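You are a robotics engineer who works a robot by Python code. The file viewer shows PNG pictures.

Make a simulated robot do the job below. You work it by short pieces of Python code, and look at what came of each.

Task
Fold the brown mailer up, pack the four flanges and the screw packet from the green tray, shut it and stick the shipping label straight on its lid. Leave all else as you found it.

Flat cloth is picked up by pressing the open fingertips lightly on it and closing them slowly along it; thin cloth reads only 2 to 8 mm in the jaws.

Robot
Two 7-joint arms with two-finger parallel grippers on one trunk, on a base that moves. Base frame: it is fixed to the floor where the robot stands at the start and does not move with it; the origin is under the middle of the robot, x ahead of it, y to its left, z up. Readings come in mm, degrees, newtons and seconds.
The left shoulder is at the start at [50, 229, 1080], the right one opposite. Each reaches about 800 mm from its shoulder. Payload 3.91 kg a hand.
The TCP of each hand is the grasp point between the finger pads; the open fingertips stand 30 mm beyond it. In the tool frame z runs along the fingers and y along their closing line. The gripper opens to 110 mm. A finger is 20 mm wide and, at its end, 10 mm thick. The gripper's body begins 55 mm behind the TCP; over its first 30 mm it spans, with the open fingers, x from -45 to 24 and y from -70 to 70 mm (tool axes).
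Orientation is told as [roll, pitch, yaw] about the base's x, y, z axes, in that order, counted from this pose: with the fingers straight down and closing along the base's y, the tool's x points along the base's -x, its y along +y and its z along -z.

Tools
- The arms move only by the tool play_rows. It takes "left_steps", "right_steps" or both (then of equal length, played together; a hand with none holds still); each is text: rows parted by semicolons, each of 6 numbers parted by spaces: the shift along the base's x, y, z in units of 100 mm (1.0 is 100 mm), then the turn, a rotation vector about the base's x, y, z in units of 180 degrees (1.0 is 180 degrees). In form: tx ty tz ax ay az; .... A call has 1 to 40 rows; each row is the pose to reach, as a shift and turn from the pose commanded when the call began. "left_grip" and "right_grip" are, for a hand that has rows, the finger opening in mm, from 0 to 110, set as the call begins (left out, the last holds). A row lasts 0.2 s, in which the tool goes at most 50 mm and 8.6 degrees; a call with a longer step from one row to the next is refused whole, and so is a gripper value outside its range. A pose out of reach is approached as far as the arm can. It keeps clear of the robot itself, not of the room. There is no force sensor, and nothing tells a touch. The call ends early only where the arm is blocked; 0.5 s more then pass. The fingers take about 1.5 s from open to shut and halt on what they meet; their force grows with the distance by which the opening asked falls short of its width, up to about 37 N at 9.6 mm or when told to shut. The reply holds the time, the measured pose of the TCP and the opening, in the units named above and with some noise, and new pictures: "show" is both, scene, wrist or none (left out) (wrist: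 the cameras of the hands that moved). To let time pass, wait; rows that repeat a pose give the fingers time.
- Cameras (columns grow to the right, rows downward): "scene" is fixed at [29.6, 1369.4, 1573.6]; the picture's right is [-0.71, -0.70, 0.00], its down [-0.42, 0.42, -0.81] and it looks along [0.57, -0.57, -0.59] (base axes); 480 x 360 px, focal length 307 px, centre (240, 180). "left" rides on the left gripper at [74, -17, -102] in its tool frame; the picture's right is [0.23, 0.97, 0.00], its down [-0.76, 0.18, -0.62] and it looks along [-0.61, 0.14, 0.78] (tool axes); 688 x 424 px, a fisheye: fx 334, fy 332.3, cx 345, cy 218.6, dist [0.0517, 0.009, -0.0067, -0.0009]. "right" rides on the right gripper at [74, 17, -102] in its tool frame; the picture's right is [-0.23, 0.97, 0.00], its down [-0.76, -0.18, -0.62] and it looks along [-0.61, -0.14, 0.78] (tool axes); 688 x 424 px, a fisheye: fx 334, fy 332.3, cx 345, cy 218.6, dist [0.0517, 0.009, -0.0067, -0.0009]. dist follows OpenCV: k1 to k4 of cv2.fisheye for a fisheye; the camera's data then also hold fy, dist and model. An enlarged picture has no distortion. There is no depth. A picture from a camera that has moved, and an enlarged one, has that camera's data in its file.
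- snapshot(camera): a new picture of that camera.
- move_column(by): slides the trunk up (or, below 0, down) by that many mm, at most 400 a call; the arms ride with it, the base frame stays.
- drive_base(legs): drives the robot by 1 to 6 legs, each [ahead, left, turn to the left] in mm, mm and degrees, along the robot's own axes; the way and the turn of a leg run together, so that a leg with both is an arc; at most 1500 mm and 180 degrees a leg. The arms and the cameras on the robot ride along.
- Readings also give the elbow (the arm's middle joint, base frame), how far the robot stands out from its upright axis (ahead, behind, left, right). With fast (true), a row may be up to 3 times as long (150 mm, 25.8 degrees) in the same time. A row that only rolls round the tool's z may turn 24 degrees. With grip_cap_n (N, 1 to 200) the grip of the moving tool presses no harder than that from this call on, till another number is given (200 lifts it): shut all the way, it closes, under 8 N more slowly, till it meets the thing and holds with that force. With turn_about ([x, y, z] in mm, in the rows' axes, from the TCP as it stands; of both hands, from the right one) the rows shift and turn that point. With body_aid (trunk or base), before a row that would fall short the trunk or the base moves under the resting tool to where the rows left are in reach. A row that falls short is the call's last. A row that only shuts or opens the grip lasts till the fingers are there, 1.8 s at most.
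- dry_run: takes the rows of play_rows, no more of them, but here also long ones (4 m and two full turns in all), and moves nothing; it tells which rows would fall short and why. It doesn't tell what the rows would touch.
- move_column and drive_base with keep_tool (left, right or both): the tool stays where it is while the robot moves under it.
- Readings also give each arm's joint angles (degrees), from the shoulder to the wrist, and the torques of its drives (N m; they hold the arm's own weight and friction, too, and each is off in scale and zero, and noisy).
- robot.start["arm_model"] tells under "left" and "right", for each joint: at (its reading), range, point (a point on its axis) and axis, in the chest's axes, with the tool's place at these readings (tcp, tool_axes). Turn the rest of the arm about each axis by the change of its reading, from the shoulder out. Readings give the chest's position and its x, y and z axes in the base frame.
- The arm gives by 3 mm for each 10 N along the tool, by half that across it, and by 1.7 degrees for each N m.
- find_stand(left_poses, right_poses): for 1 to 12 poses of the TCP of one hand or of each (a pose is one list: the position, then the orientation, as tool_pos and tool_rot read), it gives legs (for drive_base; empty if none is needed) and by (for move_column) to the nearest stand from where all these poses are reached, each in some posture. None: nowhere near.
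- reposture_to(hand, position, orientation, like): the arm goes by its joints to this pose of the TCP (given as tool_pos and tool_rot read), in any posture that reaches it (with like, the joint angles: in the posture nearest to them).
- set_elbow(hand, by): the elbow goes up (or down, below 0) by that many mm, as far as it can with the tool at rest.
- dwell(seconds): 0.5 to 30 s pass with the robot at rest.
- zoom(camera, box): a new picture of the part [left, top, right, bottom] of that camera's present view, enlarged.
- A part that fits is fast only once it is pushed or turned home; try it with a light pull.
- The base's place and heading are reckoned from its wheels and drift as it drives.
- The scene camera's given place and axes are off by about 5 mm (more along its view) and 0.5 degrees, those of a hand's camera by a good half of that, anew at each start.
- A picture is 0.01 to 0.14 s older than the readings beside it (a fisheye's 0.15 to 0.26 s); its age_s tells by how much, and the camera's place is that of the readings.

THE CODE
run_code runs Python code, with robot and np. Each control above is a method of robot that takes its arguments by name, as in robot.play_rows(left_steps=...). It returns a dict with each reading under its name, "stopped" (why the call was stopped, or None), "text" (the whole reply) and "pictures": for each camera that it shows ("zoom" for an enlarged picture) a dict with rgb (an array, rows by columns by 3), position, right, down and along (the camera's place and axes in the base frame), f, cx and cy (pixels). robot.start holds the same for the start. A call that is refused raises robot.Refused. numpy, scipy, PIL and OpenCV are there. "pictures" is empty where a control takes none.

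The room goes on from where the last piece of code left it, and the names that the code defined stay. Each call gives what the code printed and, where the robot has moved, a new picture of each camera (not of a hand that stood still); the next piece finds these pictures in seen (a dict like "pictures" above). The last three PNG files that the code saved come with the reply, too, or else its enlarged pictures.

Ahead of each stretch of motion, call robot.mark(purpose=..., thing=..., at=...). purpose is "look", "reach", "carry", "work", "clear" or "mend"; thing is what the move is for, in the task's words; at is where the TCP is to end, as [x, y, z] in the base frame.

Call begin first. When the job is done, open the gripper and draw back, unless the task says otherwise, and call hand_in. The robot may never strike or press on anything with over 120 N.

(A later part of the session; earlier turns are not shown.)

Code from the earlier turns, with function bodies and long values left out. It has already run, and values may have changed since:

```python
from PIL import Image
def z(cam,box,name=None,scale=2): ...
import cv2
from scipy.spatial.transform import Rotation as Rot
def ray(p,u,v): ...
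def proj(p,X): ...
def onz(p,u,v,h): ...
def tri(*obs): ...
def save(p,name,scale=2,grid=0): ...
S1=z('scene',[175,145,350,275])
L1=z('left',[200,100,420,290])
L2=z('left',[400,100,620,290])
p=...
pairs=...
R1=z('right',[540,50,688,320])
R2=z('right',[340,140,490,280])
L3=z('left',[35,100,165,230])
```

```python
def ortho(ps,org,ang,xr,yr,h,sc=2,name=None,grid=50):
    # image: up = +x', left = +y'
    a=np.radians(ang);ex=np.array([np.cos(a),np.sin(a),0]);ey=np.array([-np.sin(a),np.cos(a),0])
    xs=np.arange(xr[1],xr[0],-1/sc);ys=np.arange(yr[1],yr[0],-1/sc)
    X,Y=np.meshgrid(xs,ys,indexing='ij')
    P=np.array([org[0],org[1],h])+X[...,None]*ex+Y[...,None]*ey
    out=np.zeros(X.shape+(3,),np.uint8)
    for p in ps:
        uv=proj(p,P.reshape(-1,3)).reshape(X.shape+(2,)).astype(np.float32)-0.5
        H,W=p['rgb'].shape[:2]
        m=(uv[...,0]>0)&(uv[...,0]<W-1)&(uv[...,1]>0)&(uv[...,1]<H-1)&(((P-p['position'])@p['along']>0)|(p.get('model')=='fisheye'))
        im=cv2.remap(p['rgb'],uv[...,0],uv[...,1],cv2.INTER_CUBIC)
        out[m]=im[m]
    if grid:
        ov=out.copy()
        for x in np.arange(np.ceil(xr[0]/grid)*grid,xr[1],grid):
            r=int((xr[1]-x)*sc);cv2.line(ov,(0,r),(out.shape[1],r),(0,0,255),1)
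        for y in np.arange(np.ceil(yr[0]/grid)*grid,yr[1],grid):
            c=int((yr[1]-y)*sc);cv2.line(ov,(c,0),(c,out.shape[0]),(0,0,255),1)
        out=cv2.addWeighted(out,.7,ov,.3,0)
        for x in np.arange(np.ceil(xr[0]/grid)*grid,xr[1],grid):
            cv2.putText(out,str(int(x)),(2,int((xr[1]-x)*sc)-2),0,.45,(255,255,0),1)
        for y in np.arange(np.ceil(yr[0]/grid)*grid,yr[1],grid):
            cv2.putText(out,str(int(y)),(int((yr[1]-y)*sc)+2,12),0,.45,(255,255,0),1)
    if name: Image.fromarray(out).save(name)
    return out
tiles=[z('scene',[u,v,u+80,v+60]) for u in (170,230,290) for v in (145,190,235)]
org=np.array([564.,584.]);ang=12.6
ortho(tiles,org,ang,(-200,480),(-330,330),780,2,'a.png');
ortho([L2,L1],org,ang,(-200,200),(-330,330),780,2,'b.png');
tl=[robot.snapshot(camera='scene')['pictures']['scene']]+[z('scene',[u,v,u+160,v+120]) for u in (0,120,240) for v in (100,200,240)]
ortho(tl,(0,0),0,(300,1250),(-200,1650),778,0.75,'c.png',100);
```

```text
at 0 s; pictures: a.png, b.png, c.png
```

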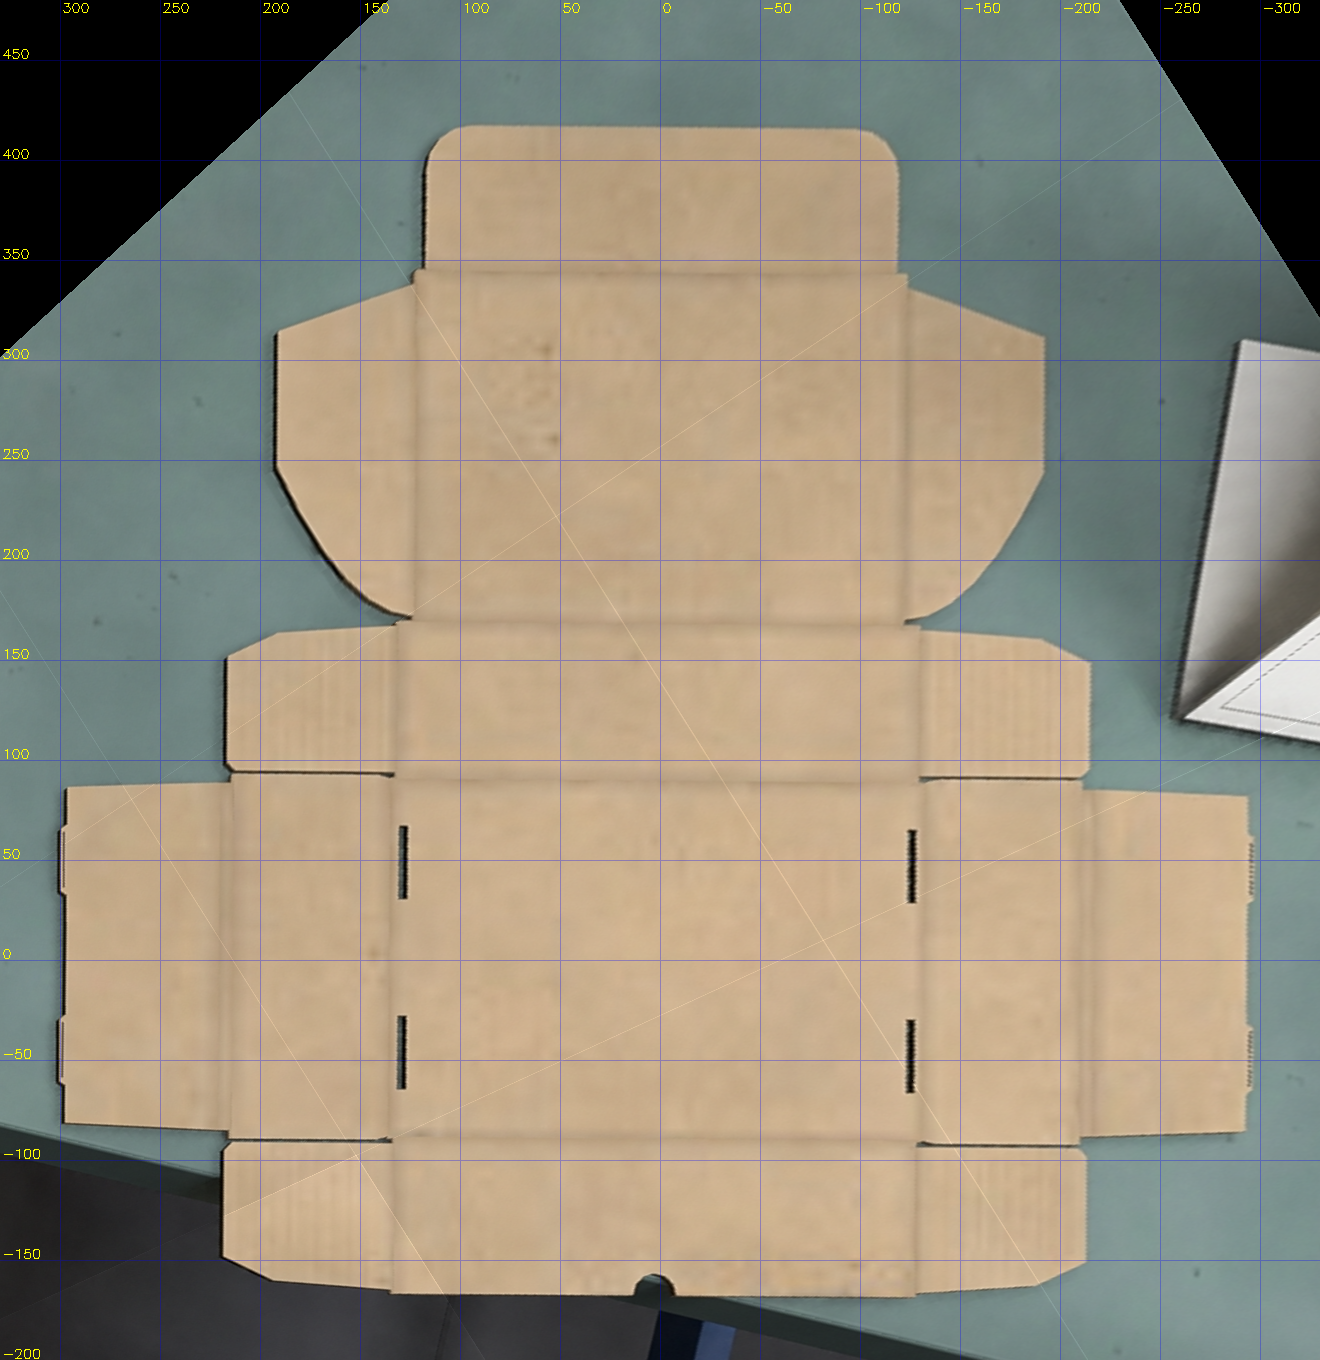

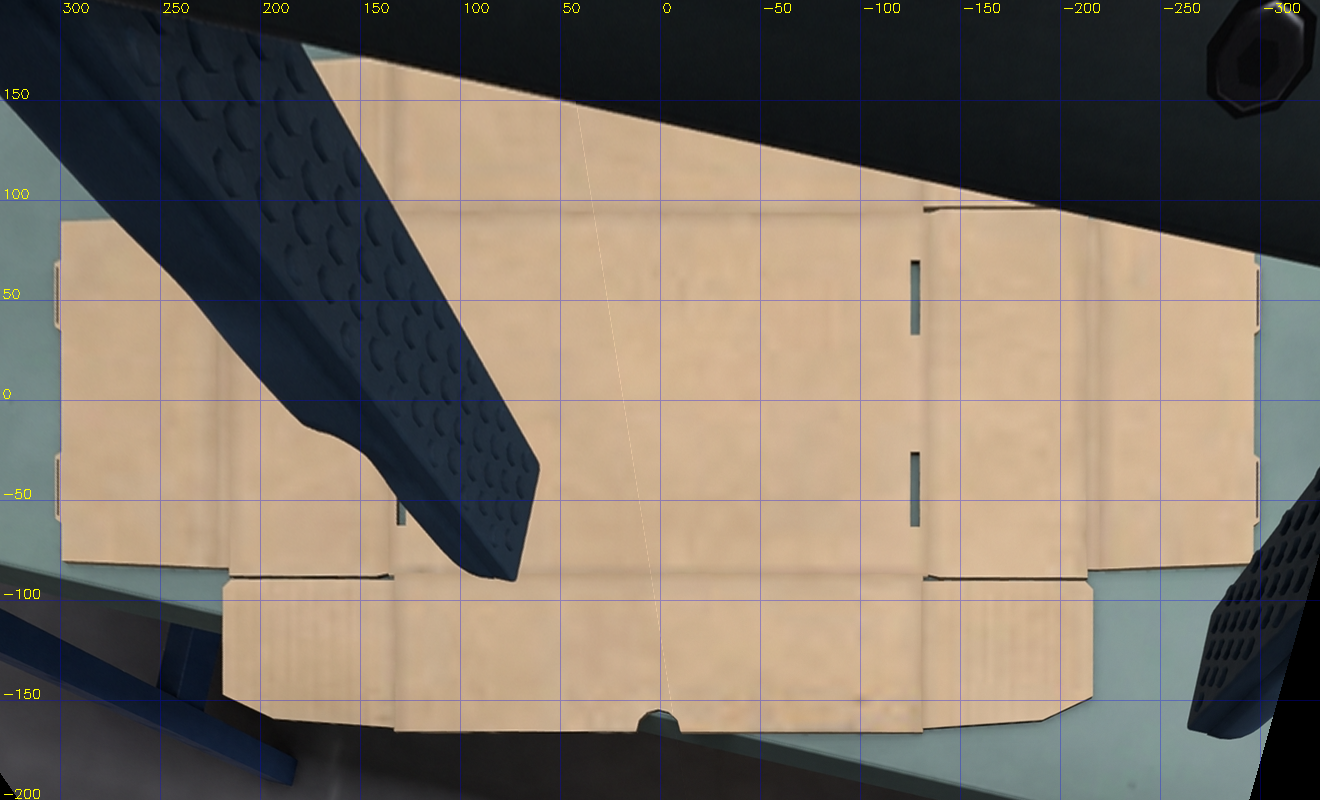

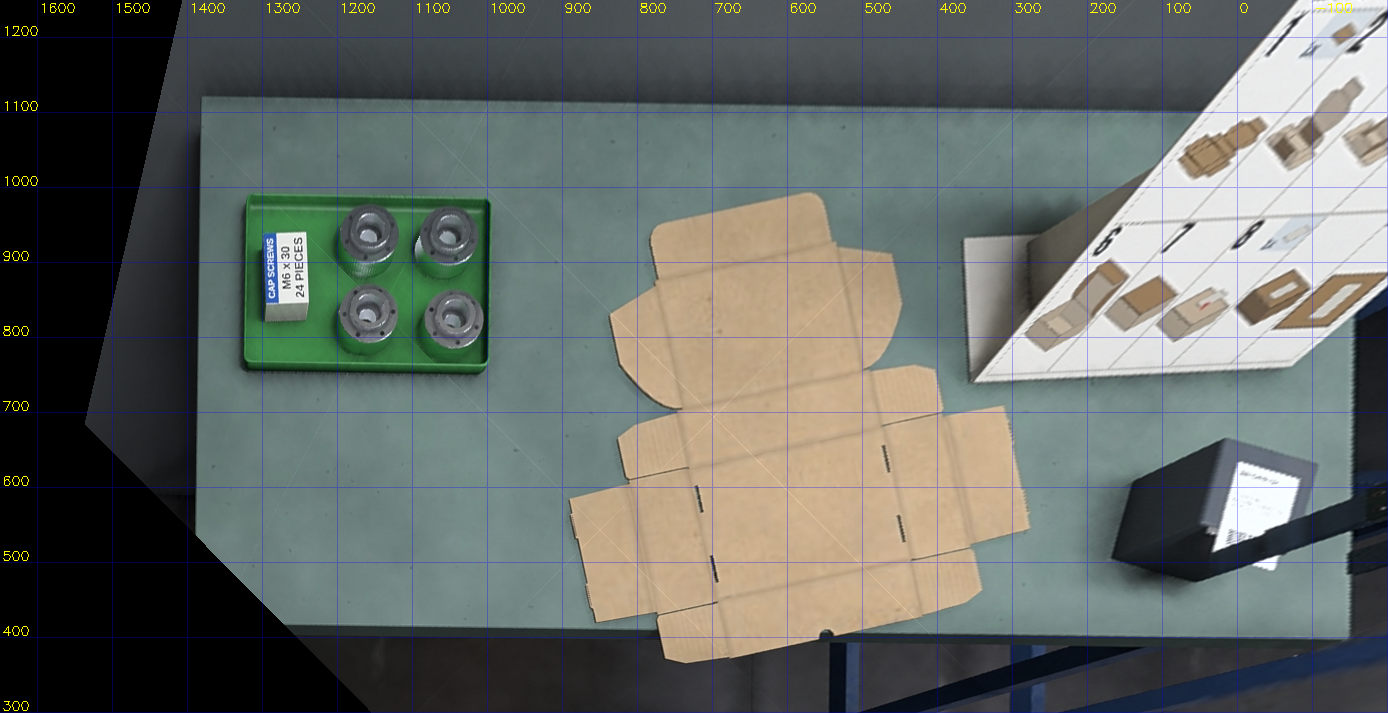

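```python
p1=z('scene',[350,40,480,180],'a.png',3)
p2=z('scene',[300,130,480,350],'b.png',3)
p3=z('scene',[355,95,415,165],'c.png',3)
print(robot.start['text'])
```

```text
t: 0.0
left_tool_pos: [340.5, 423.2, 1080.6]
left_tool_rot: [0.0, -0.1, 0.1]
left_width: 109.9
left_joint angles: [6.2, 117.2, 9.5, 106.1, 120.7, -96.6, 18.9]
left_joint torques: [5.32, 9.01, 5.33, -4.13, 0.11, 0.05, -0.1]
left_elbow: [50.5, 504.4, 1224.7]
right_tool_pos: [345.9, 65.1, 1044.2]
right_tool_rot: [0.0, 0.0, 0.0]
right_width: 110.1
right_joint angles: [101.9, 2.6, -73.8, 94.2, -76.4, 105.5, -84.9]
right_joint torques: [11.78, 1.76, 6.3, -1.19, 0.2, 0.11, -0.05]
right_elbow: [353.3, -225.8, 1147.3]
trunk travel left (down, up): [-300.0, 203.0]
robot x, y, heading: [-2.5, 1.2, -0.1]
stands out: [412.0, 295.0, 573.0, 295.0]
chest position: [-0.2, 0.0, 1080.4]
chest axes: [[1.0, 0.0, 0.0], [0.0, 1.0, 0.0], [0.0, 0.0, 1.0]]
at 0 s; pictures: a.png, b.png, c.png
```

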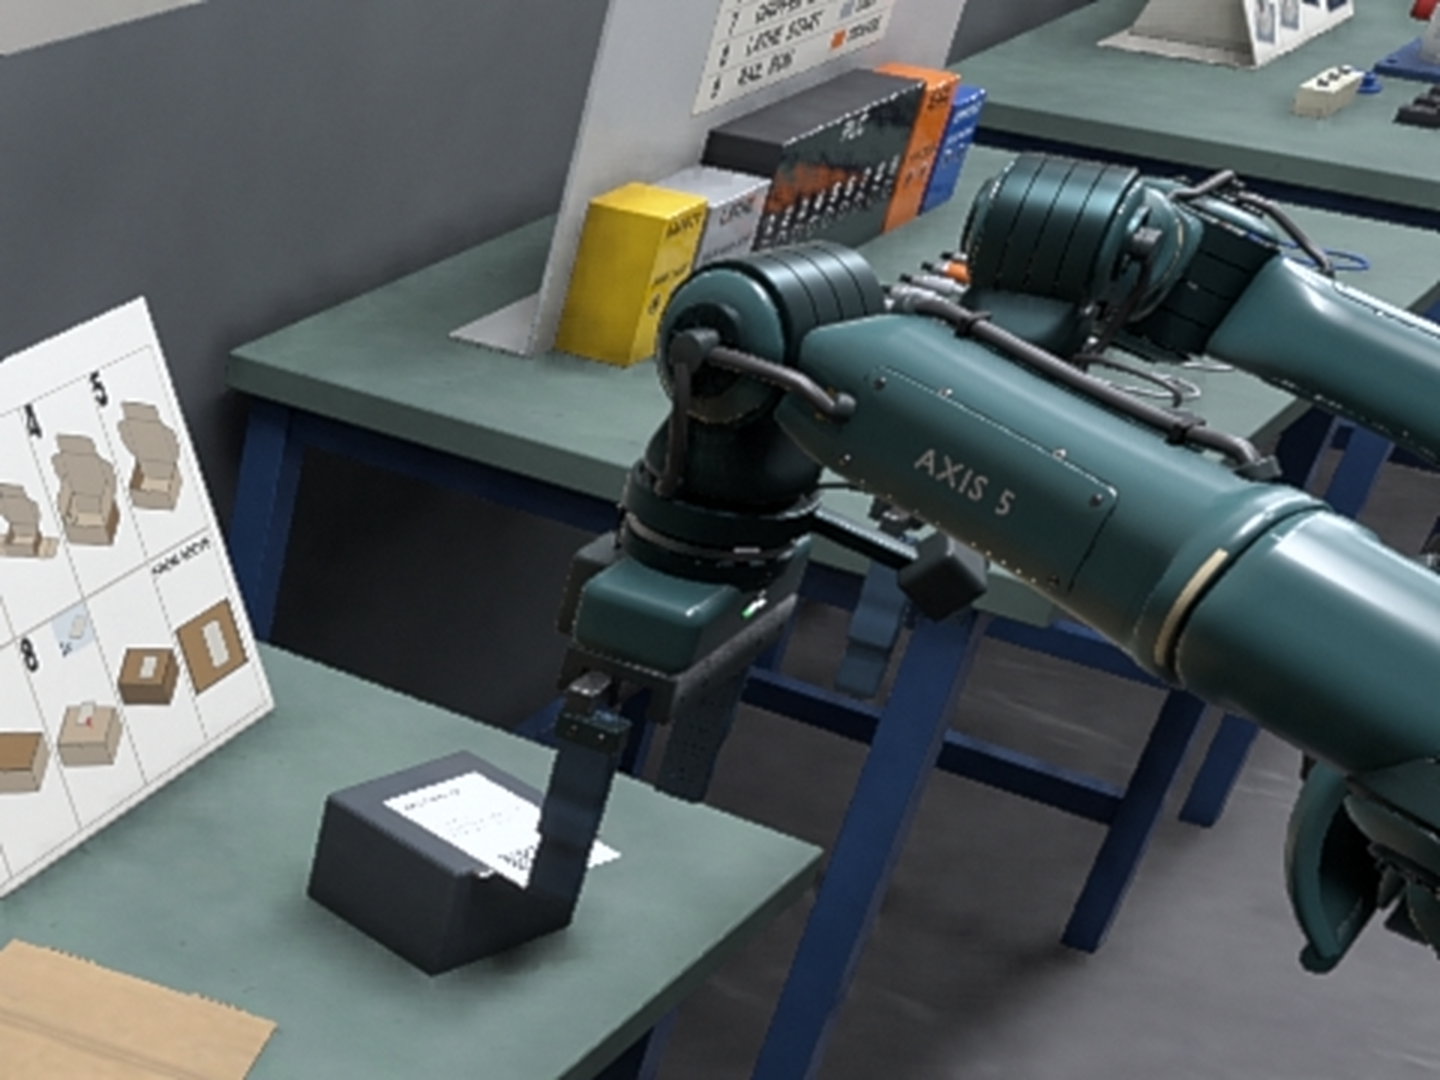

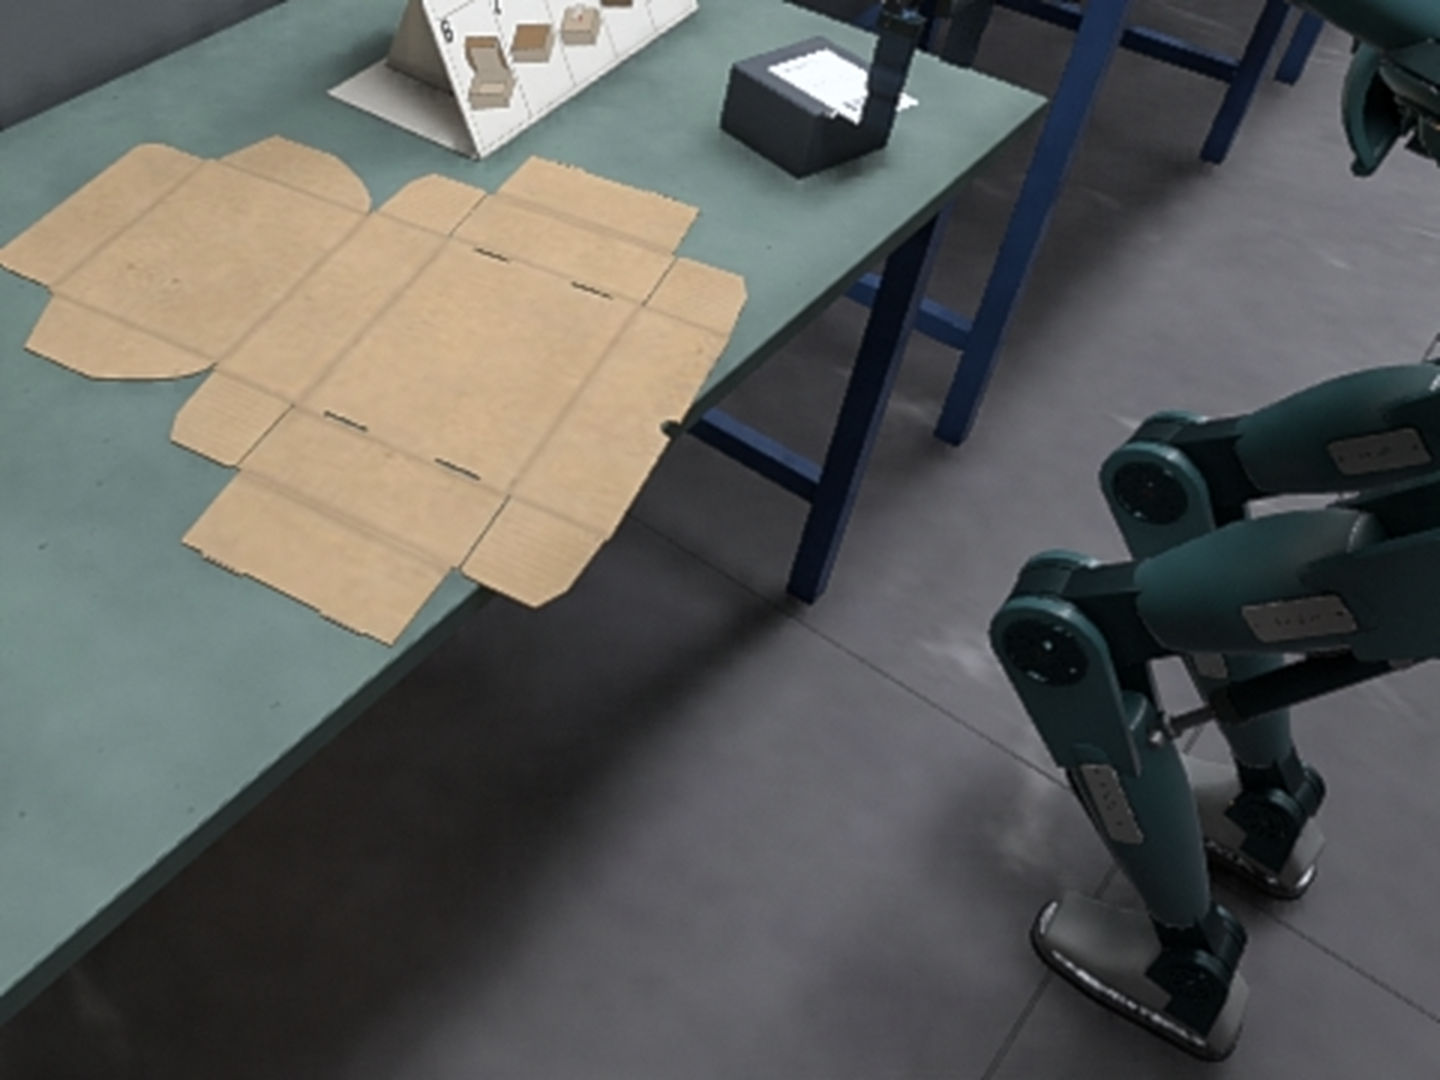

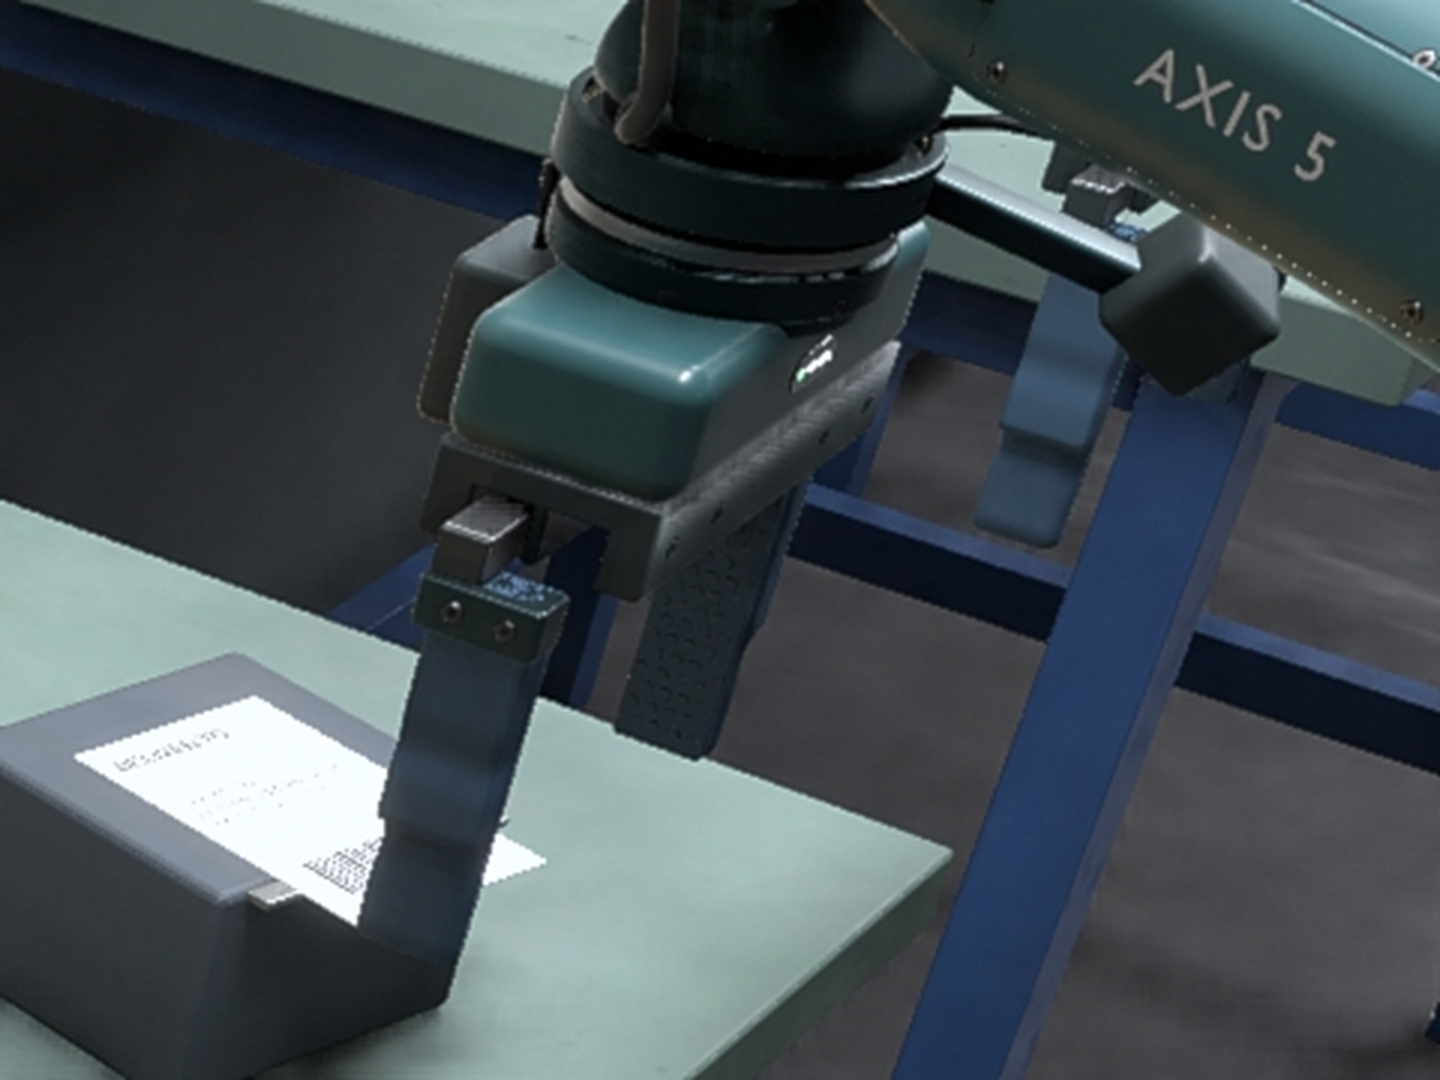

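```python
AM=robot.start['arm_model']
def rv(ax,deg): return Rot.from_rotvec(np.array(ax,float)/np.linalg.norm(ax)*np.radians(deg)).as_matrix()
def _rod(a,t):
    K=np.array([[0,-a[2],a[1]],[a[2],0,-a[0]],[-a[1],a[0],0]]);return np.eye(3)+np.sin(t)*K+(1-np.cos(t))*K@K
_M={h:dict(at=np.array(AM[h]['at']),P=np.array(AM[h]['point']),A=np.array([np.array(a)/np.linalg.norm(a) for a in AM[h]['axis']]),tcp=np.array(AM[h]['tcp']),R=np.array(AM[h]['tool_axes']).T,rng=np.array(AM[h]['range'])) for h in AM}
def fk(h,q):
    m=_M[h];R=np.eye(3);t=np.zeros(3);Ps=[];As=[]
    for i in range(7):
        Ps.append(R@m['P'][i]+t);As.append(R@m['A'][i])
        Ri=_rod(m['A'][i],np.radians(q[i]-m['at'][i]));ti=m['P'][i]-Ri@m['P'][i]
        t=R@ti+t;R=R@Ri
    return R@m['tcp']+t,R@m['R'],np.array(Ps),np.array(As)
def ik(h,p,R,q0,it=60,nullg=0.15):
    m=_M[h];q=np.array(q0,float);lo,hi=m['rng'].T;mid=(lo+hi)/2;half=(hi-lo)/2
    for k in range(it):
        pp,RR,Ps,As=fk(h,q)
        e=np.r_[(p-pp)/300,Rot.from_matrix(R@RR.T).as_rotvec()]
        J=np.vstack([np.cross(As,pp-Ps).T/300,As.T])
        Ji=J.T@np.linalg.inv(J@J.T+1e-4*np.eye(6))
        u=(q-mid)/half
        dq=Ji@e+(np.eye(7)-Ji@J)@(-nullg*u**5*(k<it-8))
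        n=np.abs(dq).max()
        if n>0.3:dq*=0.3/n
        q=np.clip(q+np.degrees(dq),lo,hi)
    pp,RR,Ps,As=fk(h,q)
    err=np.linalg.norm(p-pp)+5*np.degrees(Rot.from_matrix(R@RR.T).magnitude())
    return q,err,np.minimum(q-lo,hi-q).min(),Ps
R0=np.diag([-1.,1,-1])
def rpy2R(r): return Rot.from_euler('xyz',r,degrees=True).as_matrix()@R0
def R2rpy(R): return Rot.from_matrix(R@R0.T).as_euler('xyz',degrees=True)
def Rzx(zd,xh):
    zd=np.array(zd,float);zd/=np.linalg.norm(zd);x=np.array(xh,float);x=x-zd*(x@zd);x/=np.linalg.norm(x)
    return np.c_[x,np.cross(zd,x),zd]
rng=np.random.default_rng(0)
def sols(h,p,R,stand,n=14):
    out=[];lo,hi=_M[h]['rng'].T
    for i in range(n):
        q,e,mg,Ps=ik(h,np.array(p,float)-stand,R,lo+(hi-lo)*rng.uniform(.15,.85,7))
        if e<2 and not any(np.abs(q-o[0]).max()<25 for o in out): out.append((q,mg,Ps[3]+stand))
    return sorted(out,key=lambda o:-o[1])
# table edge
for L,pts in ((L1,[(130,2),(700,140),(1240,263)]),(L2,[(835,580),(1376,710)]),(R1,[(0,405),(990,192)])):
    for u,v in pts: print(onz(L,u/2,v/2,778))
st=np.array([70,620,1180.]);C=np.array([455,620,780.])
tests={'R press tilt45':('right',C+[20,-20,25],Rzx([1,.3,-1],[-1,0,0])),
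'R press tilt45 camtop':('right',C+[20,-20,25],Rzx([1,.3,-1],[1,0,1])),
'R seesaw':('right',C+[-85,-20,25],Rzx([.3,.3,-1],[-1,0,0])),
'L spat camnear':('left',C+[240,190,72],Rzx([.55,-.83,-.1],[-1,0,0])),
'L spat camfar':('left',C+[240,190,72],Rzx([.55,-.83,-.1],[1,0,0])),
'L wing up camdown':('left',C+[40,185,160],Rzx([0,-1,-.2],[0,0,-1])),
'L wing up camup':('left',C+[40,185,160],Rzx([0,-1,-.2],[0,0,1])),
'L down':('left',C+[0,130,40],R0),
'L front':('left',C+[-160,100,0],Rzx([.55,-.55,-.6],[-1,0,0])),
}
for k,(h,p,R) in tests.items():
    print(k)
    for q,mg,el in sols(h,p,R,st)[:4]: print('   ',q.round(0),round(mg),el.round(0))
```

```text
[409.07 278.59 778.  ]
[410.13 393.67 778.  ]
[409.59 512.01 778.  ]
[412.22 778.26 778.  ]
[413.68 978.82 778.  ]
[405.08 236.46 778.  ]
[408.96 512.29 778.  ]
R press tilt45
    [ 40.  28. -87. 113.  -3. -73. 100.] 31 [303. 264. 964.]
    [ -3.   5. -39. 113. -16. -64.  48.] 28 [117. 375. 870.]
R press tilt45 camtop
    [  60.   25. -109.  113.    3.  -73.  -73.] 31 [ 367.  276. 1030.]
    [  27.   26.  -73.  113.   -7.  -72. -105.] 31 [256. 273. 927.]
R seesaw
    [  68.   27. -113.  124.   32.  -66.  115.] 20 [ 380.  266. 1065.]
    [ 29.  29. -74. 124.  23. -82.  83.] 20 [259. 256. 937.]
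    [ -6.   7. -39. 124.   4. -92.  43.] 20 [104. 366. 871.]
    [  73.   25. -118.  124. -148.   63.  -60.] 16 [ 393.  276. 1085.]
L spat camnear
    [ 33.  16.  -8.  47. 107. -61. -12.] 39 [300. 934. 942.]
    [ 59.  35. -96.  47.  23.  48. 134.] 38 [ 346. 1010. 1041.]
    [  68.   33. -119.   47. -134.  -53.  -54.] 28 [ 367. 1002. 1069.]
    [ 34.   5.  18.  47.  81. -73. -11.] 28 [309. 884. 936.]
L spat camfar
    [ 60.  35. -98.  47.  26.  48. -47.] 45 [ 349. 1010. 1045.]
    [ 46.  33. -62.  47. -14.  47. -30.] 45 [ 320. 1002.  998.]
    [ 35.  23. -25.  47. -55.  55. -16.] 45 [302. 962. 955.]
    [  68.   32. -121.   47. -132.  -53.  125.] 26 [ 369. 1000. 1071.]
L wing up camdown
    [ 39.  61. -60.  93. -28.  60.  80.] 51 [ 232. 1112. 1059.]
    [ 13.  32.  -5.  93. 111. -87. -76.] 28 [ 199. 1011.  927.]
    [101.  -6. 147.  93.  93. 112.  10.] 0 [ 427.  829. 1221.]
    [  94.   57. -135.   93. -164.  -57. -133.] 0 [ 300. 1102. 1178.]
L wing up camup
    [  54.   64.  -80.   93.  -17.   57. -108.] 51 [ 248. 1118. 1093.]
    [ 21.  51. -30.  93. -48.  69. -87.] 46 [ 209. 1083.  997.]
    [ 14.  37. -11.  93. 116. -82. 102.] 33 [ 199. 1033.  943.]
    [  96.   56. -138.   93. -162.  -57.   45.] 2 [ 304. 1099. 1183.]
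L down
    [ 66.  38. -94. 109.  66. -79.  73.] 35 [ 354. 1025. 1076.]
    [  71.   38.  -99.  109. -112.   75. -105.] 35 [ 362. 1024. 1093.]
    [ 45.  35. -67. 109.  54. -95.  64.] 20 [ 311. 1013.  998.]
L front
    [-40.  34. -26. 130.  13. -28.  49.] 14 [ -35. 1014.  968.]
    [-48.  11. -11. 130.  37. -39.   8.] 14 [-94. 904. 962.]
    [  5.  59. -80. 130. 144.  38. -55.] 14 [ 139. 1103. 1003.]
    [ -50.  -15.    3.  130. -136.   58.  160.] 8 [-96. 767. 973.]
at 0 s; pictures: none, as the robot has not moved
```

```python
from scipy.spatial.transform import Slerp
import time
last=robot.start
cmd={h:(np.array(last[h+'_tool_pos']),rpy2R(last[h+'_tool_rot'])) for h in('left','right')}
def meas(h,r=None):
    r=r or last; return np.array(r[h+'_tool_pos']),rpy2R(r[h+'_tool_rot'])
def sync(*hs):
    for h in hs or('left','right'): cmd[h]=meas(h)
def ang_(A,B): return np.degrees(Rot.from_matrix(A@B.T).magnitude())
def lerp(a,b,s):
    return a[0]+(b[0]-a[0])*s, Rot.from_rotvec(Rot.from_matrix(b[1]@a[1].T).as_rotvec()*s).as_matrix()@a[1]
def dense(keys,blend=0,n=30):
    # polyline through key poses, corners rounded within 'blend' mm
    out=[keys[0]]
    for i in range(1,len(keys)):
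        a=out[-1];b=keys[i]
        if i<len(keys)-1 and blend>0:
            c=keys[i+1]
            L1_=max(np.linalg.norm(b[0]-a[0]),1e-6);L2_=max(np.linalg.norm(c[0]-b[0]),1e-6)
            a1=lerp(b,a,min(blend/L1_,.8));c1=lerp(b,c,min(blend/L2_,.45))
            out+=[lerp(a,a1,s) for s in np.linspace(0,1,n)[1:]]
            out+=[lerp(lerp(a1,b,s),lerp(b,c1,s),s) for s in np.linspace(0,1,n)[1:]]
        else: out+=[lerp(a,b,s) for s in np.linspace(0,1,n)[1:]]
    return out
def cost(path,v,w): return np.r_[0,np.cumsum([max(np.linalg.norm(b[0]-a[0])/v,ang_(b[1],a[1])/w,1e-6) for a,b in zip(path,path[1:])])]
def nrows(path,v,w): return max(2,int(np.ceil(cost(path,v,w)[-1]+1.5)))
def sample(path,N,v,w):
    c=cost(path,v,w);vel=np.ones(N)
    if N>3: vel[0]=vel[-1]=.45;vel[1]=vel[-2]=.85
    s=np.cumsum(vel)/vel.sum()*c[-1];out=[]
    for x in s:
        i=int(np.clip(np.searchsorted(c,x)-1,0,len(path)-2));out.append(lerp(path[i],path[i+1],np.clip((x-c[i])/(c[i+1]-c[i]),0,1)))
    return out
def rows(h,poses):
    p0,Rr=cmd[h]
    return '; '.join(' '.join('%.5f'%x for x in np.r_[(p-p0)/100,Rot.from_matrix(R@Rr.T).as_rotvec()/np.pi]) for p,R in poses)
def report(r):
    print('t',r.get('t'),'stopped',r['stopped'])
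    for h in('left','right'):
        p,R=meas(h,r);print(' ',h,p,'err',(p-cmd[h][0]).round(1),'%.1fdeg'%ang_(R,cmd[h][1]),'w',r[h+'_width'],'q',np.round(r[h+'_joint angles']).astype(int))
def play(P,grip={},**kw):
    global last
    N=len(next(iter(P.values())));i=0
    while i<N:
        n=min(40,N-i)
        # keep each call's total turn under 170 degrees
        for h in P:
            for j in range(n):
                if ang_(P[h][i+j][1],cmd[h][1])>170: n=min(n,j);break
        a={h+'_steps':rows(h,P[h][i:i+n]) for h in P}
        if i==0: a.update({h+'_grip':g for h,g in grip.items()})
        last=robot.play_rows(**a,**kw)
        for h in P: cmd[h]=P[h][i+n-1]
        if last['stopped'] or 'short' in last['text'].split('left_tool_pos')[0]: print(last['text'].split('left_tool_pos')[0]);
        if last['stopped']: break
        i+=n
    report(last);return last
def plan(left=None,right=None,v=40,w=7.5,blend=40):
    D={}
    for h,k in(('left',left),('right',right)):
        if k is not None: D[h]=dense([cmd[h]]+list(k),blend) if len(k)<12 else dense([cmd[h],k[0]])+list(k[1:])
    N=max(nrows(d,v,w) for d in D.values())
    return {h:sample(d,N,v,w) for h,d in D.items()}
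def go(left=None,right=None,v=40,w=7.5,blend=40,grip={},hold=0,**kw):
    P=plan(left,right,v,w,blend)
    for h in P:P[h]+=[P[h][-1]]*hold
    return play(P,grip,**kw)
def dry(left=None,right=None,v=40,w=7.5,blend=40):
    P=plan(left,right,v,w,blend);a={}
    for h in P:
        idx=np.unique(np.linspace(0,len(P[h])-1,min(40,len(P[h]))).round().astype(int));a[h+'_steps']=rows(h,[P[h][i] for i in idx])
    r=robot.dry_run(**a);print(len(P[h]),'rows:',r['text'][:900]);return r
def setgrip(n=1,cap=None,**g):
    kw={} if cap is None else dict(grip_cap_n=cap)
    return play({h:[cmd[h]]*n for h in g},g,**kw)
def track(h,keys,stand,q=None,pr=True):
    q=np.array(last[h+'_joint angles'] if q is None else q)
    for a,b in zip(keys,keys[1:]):
        wm=999;we=0
        for s in np.linspace(0,1,9)[1:]:
            p,R=lerp(a,b,s);q,e,mg,Ps=ik(h,p-stand,R,q,it=16,nullg=.1);wm=min(wm,mg);we=max(we,e)
        if pr:print('  ',h,q.round(0),'margin',round(wm),'err',round(we,1),'elbow',(Ps[3]+stand).round(0),'wrist',(Ps[5]+stand).round(0))
    return q
X,Y,Z=np.eye(3)
def frame(c,a,roll=0,pitch=0): return (np.array(c,float),rv(Z,a)@rv(X,roll)@rv(Y,pitch))
def mul(F,G): return (F[0]+F[1]@G[0],F[1]@G[1])
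def inv(F): return (-F[1].T@F[0],F[1].T)
def hinge(pt,ax,deg):
    R=rv(ax,deg);pt=np.array(pt,float);return (pt-R@pt,R)
def T(*p): return (np.array(p,float),np.eye(3))
B0=frame([563,586,779],12.6);B1=frame([458,700,779],0)
st=np.array([50,700,1080.]);dv=np.array([50,700,0])
for sg in(1,-1):
    psi=np.radians(37);d=np.array([np.cos(psi),np.sin(psi),0])
    G=(np.array([-166,92,0.]),Rzx(d,sg*np.cross(Z,d)))
    ks=[(cmd['right'][0]+dv,cmd['right'][1]),mul(B0,mul(G,T(0,0,-40))),mul(B0,G),mul(lerp(B0,B1,.5),mul(hinge([-89,0,0],Y,35),G)),mul(B1,mul(hinge([-89,0,0],Y,70),G)),mul(B1,mul(hinge([-89,0,0],Y,120),G))]
    print(sg,ang_(ks[0][1],ks[1][1]));track('right',ks,st)
for sg in(1,-1):
    psi=np.radians(35);d=np.array([np.sin(psi),-np.cos(psi),-.1])
    G=(np.array([255,175,72.]),Rzx(d,sg*X))
    ks=[(cmd['left'][0]+dv,cmd['left'][1]),mul(B1,mul(G,T(0,0,-70))),mul(B1,G)]
    for th,ps in((25,33),(60,15),(90,-5),(115,-5)):
        psi=np.radians(ps);ks.append(mul(B1,mul(hinge([90,0,0],Y,-th),(np.array([255,175,0.]),Rzx([np.sin(psi),-np.cos(psi),0],sg*X)))))
    print(sg,ang_(ks[0][1],ks[1][1]));track('left',ks,st)
```

```text
1 96.84771462130489
   right [ -16.   51.  -42.  122. -143.  -16. -104.] margin 0 err 16.0 elbow [ 57. 240. 877.] wrist [232. 464. 779.]
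   right [  -3.   48.  -54.  120. -118.  -15. -127.] margin 22 err 0.0 elbow [101. 251. 860.] wrist [258. 495. 779.]
   right [ -28.   -4.  -29.  139. -164.   61. -101.] margin 0 err 12.5 elbow [-28. 505. 799.] wrist [238. 590. 910.]
   right [  39.   14.  -69.  130. -149.   85.   -7.] margin 0 err 77.8 elbow [297. 416. 846.] wrist [291. 678. 994.]
   right [ 59.  16. -71.  93. -82.  73. -12.] margin 17 err 0.0 elbow [365. 405. 932.] wrist [483. 678. 977.]
-1 151.7352856087141
   right [  94.  -23. -147.  136. -164.  115.  -68.] margin 0 err 397.0 elbow [ 382.  602. 1083.] wrist [163. 635. 880.]
   right [  97.  -23. -147.  131. -164.  115.  -72.] margin 0 err 390.4 elbow [ 381.  602. 1098.] wrist [190. 651. 872.]
   right [ 118.  -23. -147.  142. -164.   86.  -80.] margin 0 err 327.8 elbow [ 357.  602. 1195.] wrist [215. 616. 930.]
   right [  94.   13. -113.  130. -143.   51. -137.] margin 0 err 180.2 elbow [ 406.  419. 1096.] wrist [291. 678. 994.]
   right [  54.   14.  -64.   93.  -87.   78. -172.] margin 0 err 97.9 elbow [353. 415. 909.] wrist [483. 678. 977.]
1 157.14085756041683
   left [-66. 147.  13.  71. -96. -65. 116.] margin 0 err 189.0 elbow [ 348. 1094. 1169.] wrist [ 577. 1104.  975.]
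   left [-66. 147.  21.  67. -94. -59. 116.] margin 0 err 280.6 elbow [ 349. 1092. 1170.] wrist [ 601. 1085. 1007.]
   left [-66. 147.  18.  66. -86. -85.  91.] margin 0 err 393.3 elbow [ 348. 1093. 1170.] wrist [ 600. 1100. 1006.]
   left [ -66.  147.   19.   64. -108.  -93.   70.] margin 0 err 378.0 elbow [ 348. 1092. 1170.] wrist [ 605. 1104. 1014.]
   left [ -65.  144.   18.   83. -132.  -76.   42.] margin 0 err 216.2 elbow [ 338. 1106. 1172.] wrist [ 548. 1064.  961.]
   left [ -59.  137.   13.  101. -133.  -68.    7.] margin 2 err 0.0 elbow [ 305. 1139. 1182.] wrist [ 471. 1064.  944.]
-1 88.74169216784045
   left [-54.  77. 124. 143. 119.  13.  -9.] margin 0 err 1412.9 elbow [  51. 1235. 1059.] wrist [ 158. 1050. 1270.]
   left [-66. 147.  21.  67.  86.  59. 116.] margin 0 err 280.2 elbow [ 349. 1092. 1170.] wrist [ 601. 1084. 1007.]
   left [-66. 147.  18.  66.  94.  85.  91.] margin 0 err 393.0 elbow [ 348. 1093. 1170.] wrist [ 600. 1100. 1006.]
   left [-66. 147.  19.  64.  72.  93.  70.] margin 0 err 377.6 elbow [ 348. 1092. 1170.] wrist [ 606. 1104. 1014.]
   left [-66. 141.  22.  83.  44.  74.  45.] margin 0 err 216.0 elbow [ 332. 1117. 1163.] wrist [ 548. 1064.  961.]
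   left [-61. 131.  20. 101.  40.  64.  12.] margin 0 err 0.0 elbow [ 290. 1160. 1164.] wrist [ 471. 1064.  944.]
at 0 s; pictures: none, as the robot has not moved
```

```python
def best(h,keys,stand,n=20,top=4,sub=5):
    res=[]
    for q0,mg0,el in sols(h,keys[0][0],keys[0][1],stand,n):
        q=q0;wm=mg0;we=0;qs=[q0]
        for a,b in zip(keys,keys[1:]):
            for s in np.linspace(0,1,sub+1)[1:]:
                p,R=lerp(a,b,s);q,e,mg,Ps=ik(h,p-stand,R,q,it=14,nullg=.1);wm=min(wm,mg);we=max(we,e)
            qs.append(q)
        res.append((we>3,-wm,we,qs))
    res.sort(key=lambda r:(r[0],r[1]))
    for r in res[:top]: print('  margin',round(-r[1]),'err',round(r[2]),' '.join(str(q.round(0).astype(int).tolist()) for q in(r[3][0],r[3][len(r[3])//2],r[3][-1])))
    return res
t0=time.time()
for st in(np.array([50,700,1080.]),np.array([50,700,1160.])):
  print(st)
  for sg in(1,-1):
    psi=np.radians(37);d=np.array([np.cos(psi),np.sin(psi),0])
    G=(np.array([-166,92,0.]),Rzx(d,sg*np.cross(Z,d)))
    ks=[mul(B0,mul(G,T(0,0,-40))),mul(B0,G),mul(lerp(B0,B1,.5),mul(hinge([-89,0,0],Y,35),G)),mul(B1,mul(hinge([-89,0,0],Y,70),G)),mul(B1,mul(hinge([-89,0,0],Y,120),G))]
    print('R',sg);best('right',ks,st,10,3)
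  for sg in(1,-1):
    psi=np.radians(35);d=np.array([np.sin(psi),-np.cos(psi),-.1])
    G=(np.array([255,175,72.]),Rzx(d,sg*X))
    ks=[mul(B1,mul(G,T(0,0,-70))),mul(B1,G)]
    for th,ps in((25,33),(60,15),(90,-5),(115,-5)):
        psi=np.radians(ps);ks.append(mul(B1,mul(hinge([90,0,0],Y,-th),(np.array([255,175,0.]),Rzx([np.sin(psi),-np.cos(psi),0],sg*X)))))
    print('L',sg);best('left',ks,st,10,3)
print(time.time()-t0)
```

```text
[  50.  700. 1080.]
R 1
  margin 2 err 0 [-18, 49, -40, 122, 30, 15, 82] [-22, 4, -33, 139, 12, -59, 91] [32, -7, -32, 93, 63, -109, 162]
  margin 0 err 83 [-5, 56, -56, 122, -121, -23, -122] [-29, -6, -28, 139, -164, 62, -103] [49, 10, -57, 93, -93, 85, -12]
R -1
  margin 5 err 0 [0, 58, -63, 122, -116, -26, 54] [26, 38, -78, 139, -8, -56, -20] [50, 11, -58, 93, 89, -84, -12]
  margin 5 err 0 [-26, 40, -27, 122, -21, 14, -52] [5, 31, -58, 139, -1, -55, -44] [44, 7, -50, 93, 81, -92, -12]
  margin 0 err 196 [21, 61, -87, 122, 76, 36, -134] [68, 33, -117, 139, 164, 64, -161] [85, 17, -103, 93, 128, -49, -24]
L 1
  margin 40 err 0 [55, 49, -70, 67, -8, 39, -21] [52, 36, -52, 55, -16, 74, -71] [33, 61, -41, 101, -30, 59, -112]
  margin 30 err 0 [32, 21, 0, 67, -83, 64, 10] [41, 20, -9, 55, -56, 85, -55] [18, 42, -11, 101, -55, 74, -95]
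  margin 0 err 105 [88, -8, 130, 67, -32, -102, 136] [67, -13, 88, 55, 21, -115, 112] [16, 26, 3, 101, 111, -88, 93]
L -1
  margin 33 err 0 [76, 49, -108, 67, 30, 42, 137] [66, 40, -85, 55, 12, 73, 96] [58, 68, -75, 101, -12, 54, 53]
  margin 9 err 0 [52, 48, -64, 67, -15, 40, 163] [62, 40, -76, 55, 4, 73, 100] [53, 67, -68, 101, -15, 55, 56]
  margin 0 err 58 [93, -3, 142, 67, 135, 97, 130] [92, 0, 147, 55, 126, 115, 79] [113, -6, 147, 101, 91, 115, -11]
[  50.  700. 1160.]
R 1
  margin 10 err 0 [-11, 45, -50, 105, 25, 27, 85] [-26, 8, -31, 127, 19, -42, 84] [24, -8, -30, 86, 54, -105, 149]
  margin 0 err 147 [20, 52, -92, 105, -115, -43, -123] [47, 37, -109, 127, -28, -52, -166] [53, 15, -75, 86, 96, -68, -172]
  margin 0 err 421 [14, 52, -84, 105, 60, 40, 60] [25, 39, -86, 127, 157, 45, -7] [85, 11, -118, 86, 143, -39, 139]
R -1
  margin 16 err 0 [15, 52, -85, 105, -119, -40, 59] [24, 39, -85, 127, -22, -44, -9] [46, 12, -65, 86, 87, -76, -21]
  margin 16 err 0 [-31, 15, -11, 105, -58, 39, -30] [18, 38, -79, 127, -20, -43, -15] [43, 11, -61, 86, 84, -79, -21]
  margin 16 err 0 [-25, 31, -27, 105, -24, 27, -55] [-1, 32, -59, 127, -8, -38, -41] [36, 6, -50, 86, 74, -88, -23]
L 1
  margin 2 err 17 [72, 39, -122, 52, -133, -54, 127] [70, 28, -119, 36, -140, -88, 82] [89, 57, -131, 93, -159, -59, 18]
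  margin 0 err 1699 [36, 31, -31, 52, -46, 53, -14] [170, -23, -53, 2, -67, 115, -172] [164, -23, -95, 2, -110, 98, -172]
  margin 0 err 1729 [66, -8, 106, 52, -4, -99, 145] [151, 147, 98, 2, -114, -115, 172] [170, 147, 124, 2, -98, -115, 172]
L -1
  margin 11 err 23 [32, 18, -1, 52, 102, -65, -7] [43, 10, 9, 36, 103, -98, -68] [12, 27, -2, 93, 112, -86, -102]
  margin 5 err 16 [59, 42, -92, 52, 18, 48, 138] [59, 30, -83, 36, 9, 84, 91] [47, 62, -73, 93, -13, 57, 44]
  margin 0 err 2008 [79, 0, 140, 52, 142, 94, 130] [170, 55, -63, 2, -51, 70, 141] [104, -23, -55, 2, -45, 102, -172]
3.305015802383423
at 0 s; pictures: none, as the robot has not moved
```

```python
robot.mark(purpose='reach',thing='brown mailer',at=[398,755,1044])
last=robot.drive_base(legs=[[52,689,0]])
print(last['text']);sync()
```

```text
t: 6.6
left_tool_pos: [396.0, 1125.3, 1081.9]
left_tool_rot: [0.0, -0.1, 0.0]
left_width: 109.9
left_joint angles: [6.2, 117.2, 9.5, 106.1, 120.7, -96.6, 18.9]
left_joint torques: [5.3, 9.22, 5.26, -4.04, 0.1, 0.05, -0.1]
left_elbow: [110.9, 1206.0, 1224.2]
right_tool_pos: [401.6, 765.5, 1043.7]
right_tool_rot: [0.0, 0.0, -0.1]
right_width: 110.1
right_joint angles: [101.9, 2.6, -73.8, 94.2, -76.4, 105.5, -84.9]
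right_joint torques: [11.92, 2.26, 6.17, -1.51, 0.18, 0.1, 0.05]
right_elbow: [408.7, 478.4, 1151.1]
trunk travel left (down, up): [-300.0, 203.0]
robot x, y, heading: [57.3, 703.5, -0.3]
stands out: [412.0, 295.0, 572.0, 295.0]
chest position: [55.1, 703.1, 1079.7]
chest axes: [[1.0, -0.002, 0.0], [0.002, 1.0, 0.0003], [0.0, -0.0003, 1.0]]
at 7 s; pictures: scene, right, left
```

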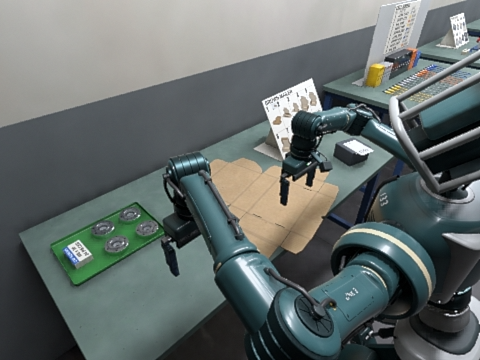

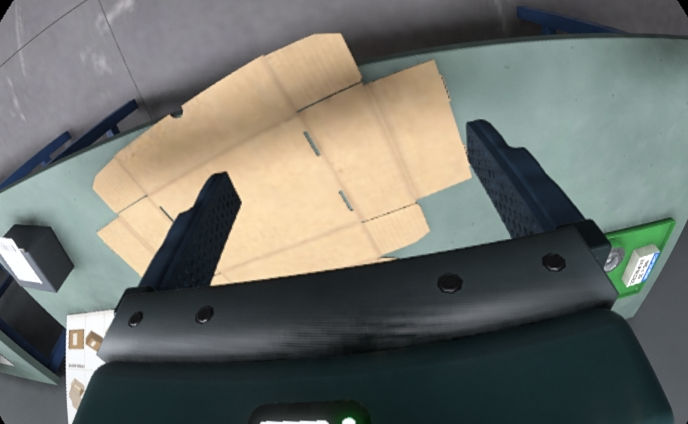

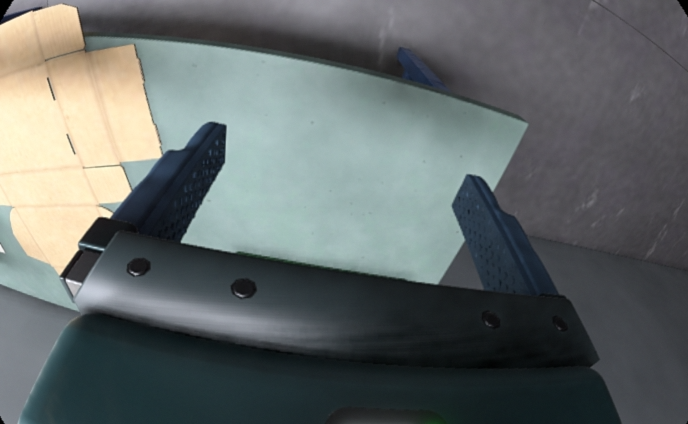

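```python
Ra=z('right',[230,20,490,250]);save(Ra,'a.png',2)
La=z('left',[0,0,180,200]);save(La,'b.png',2)
Rb=z('right',[80,90,260,270])
ortho([Rb,Ra],B0[0],12.6,(-200,200),(-330,330),780,2,'c.png');
```

```text
at 7 s; pictures: a.png, b.png, c.png
```

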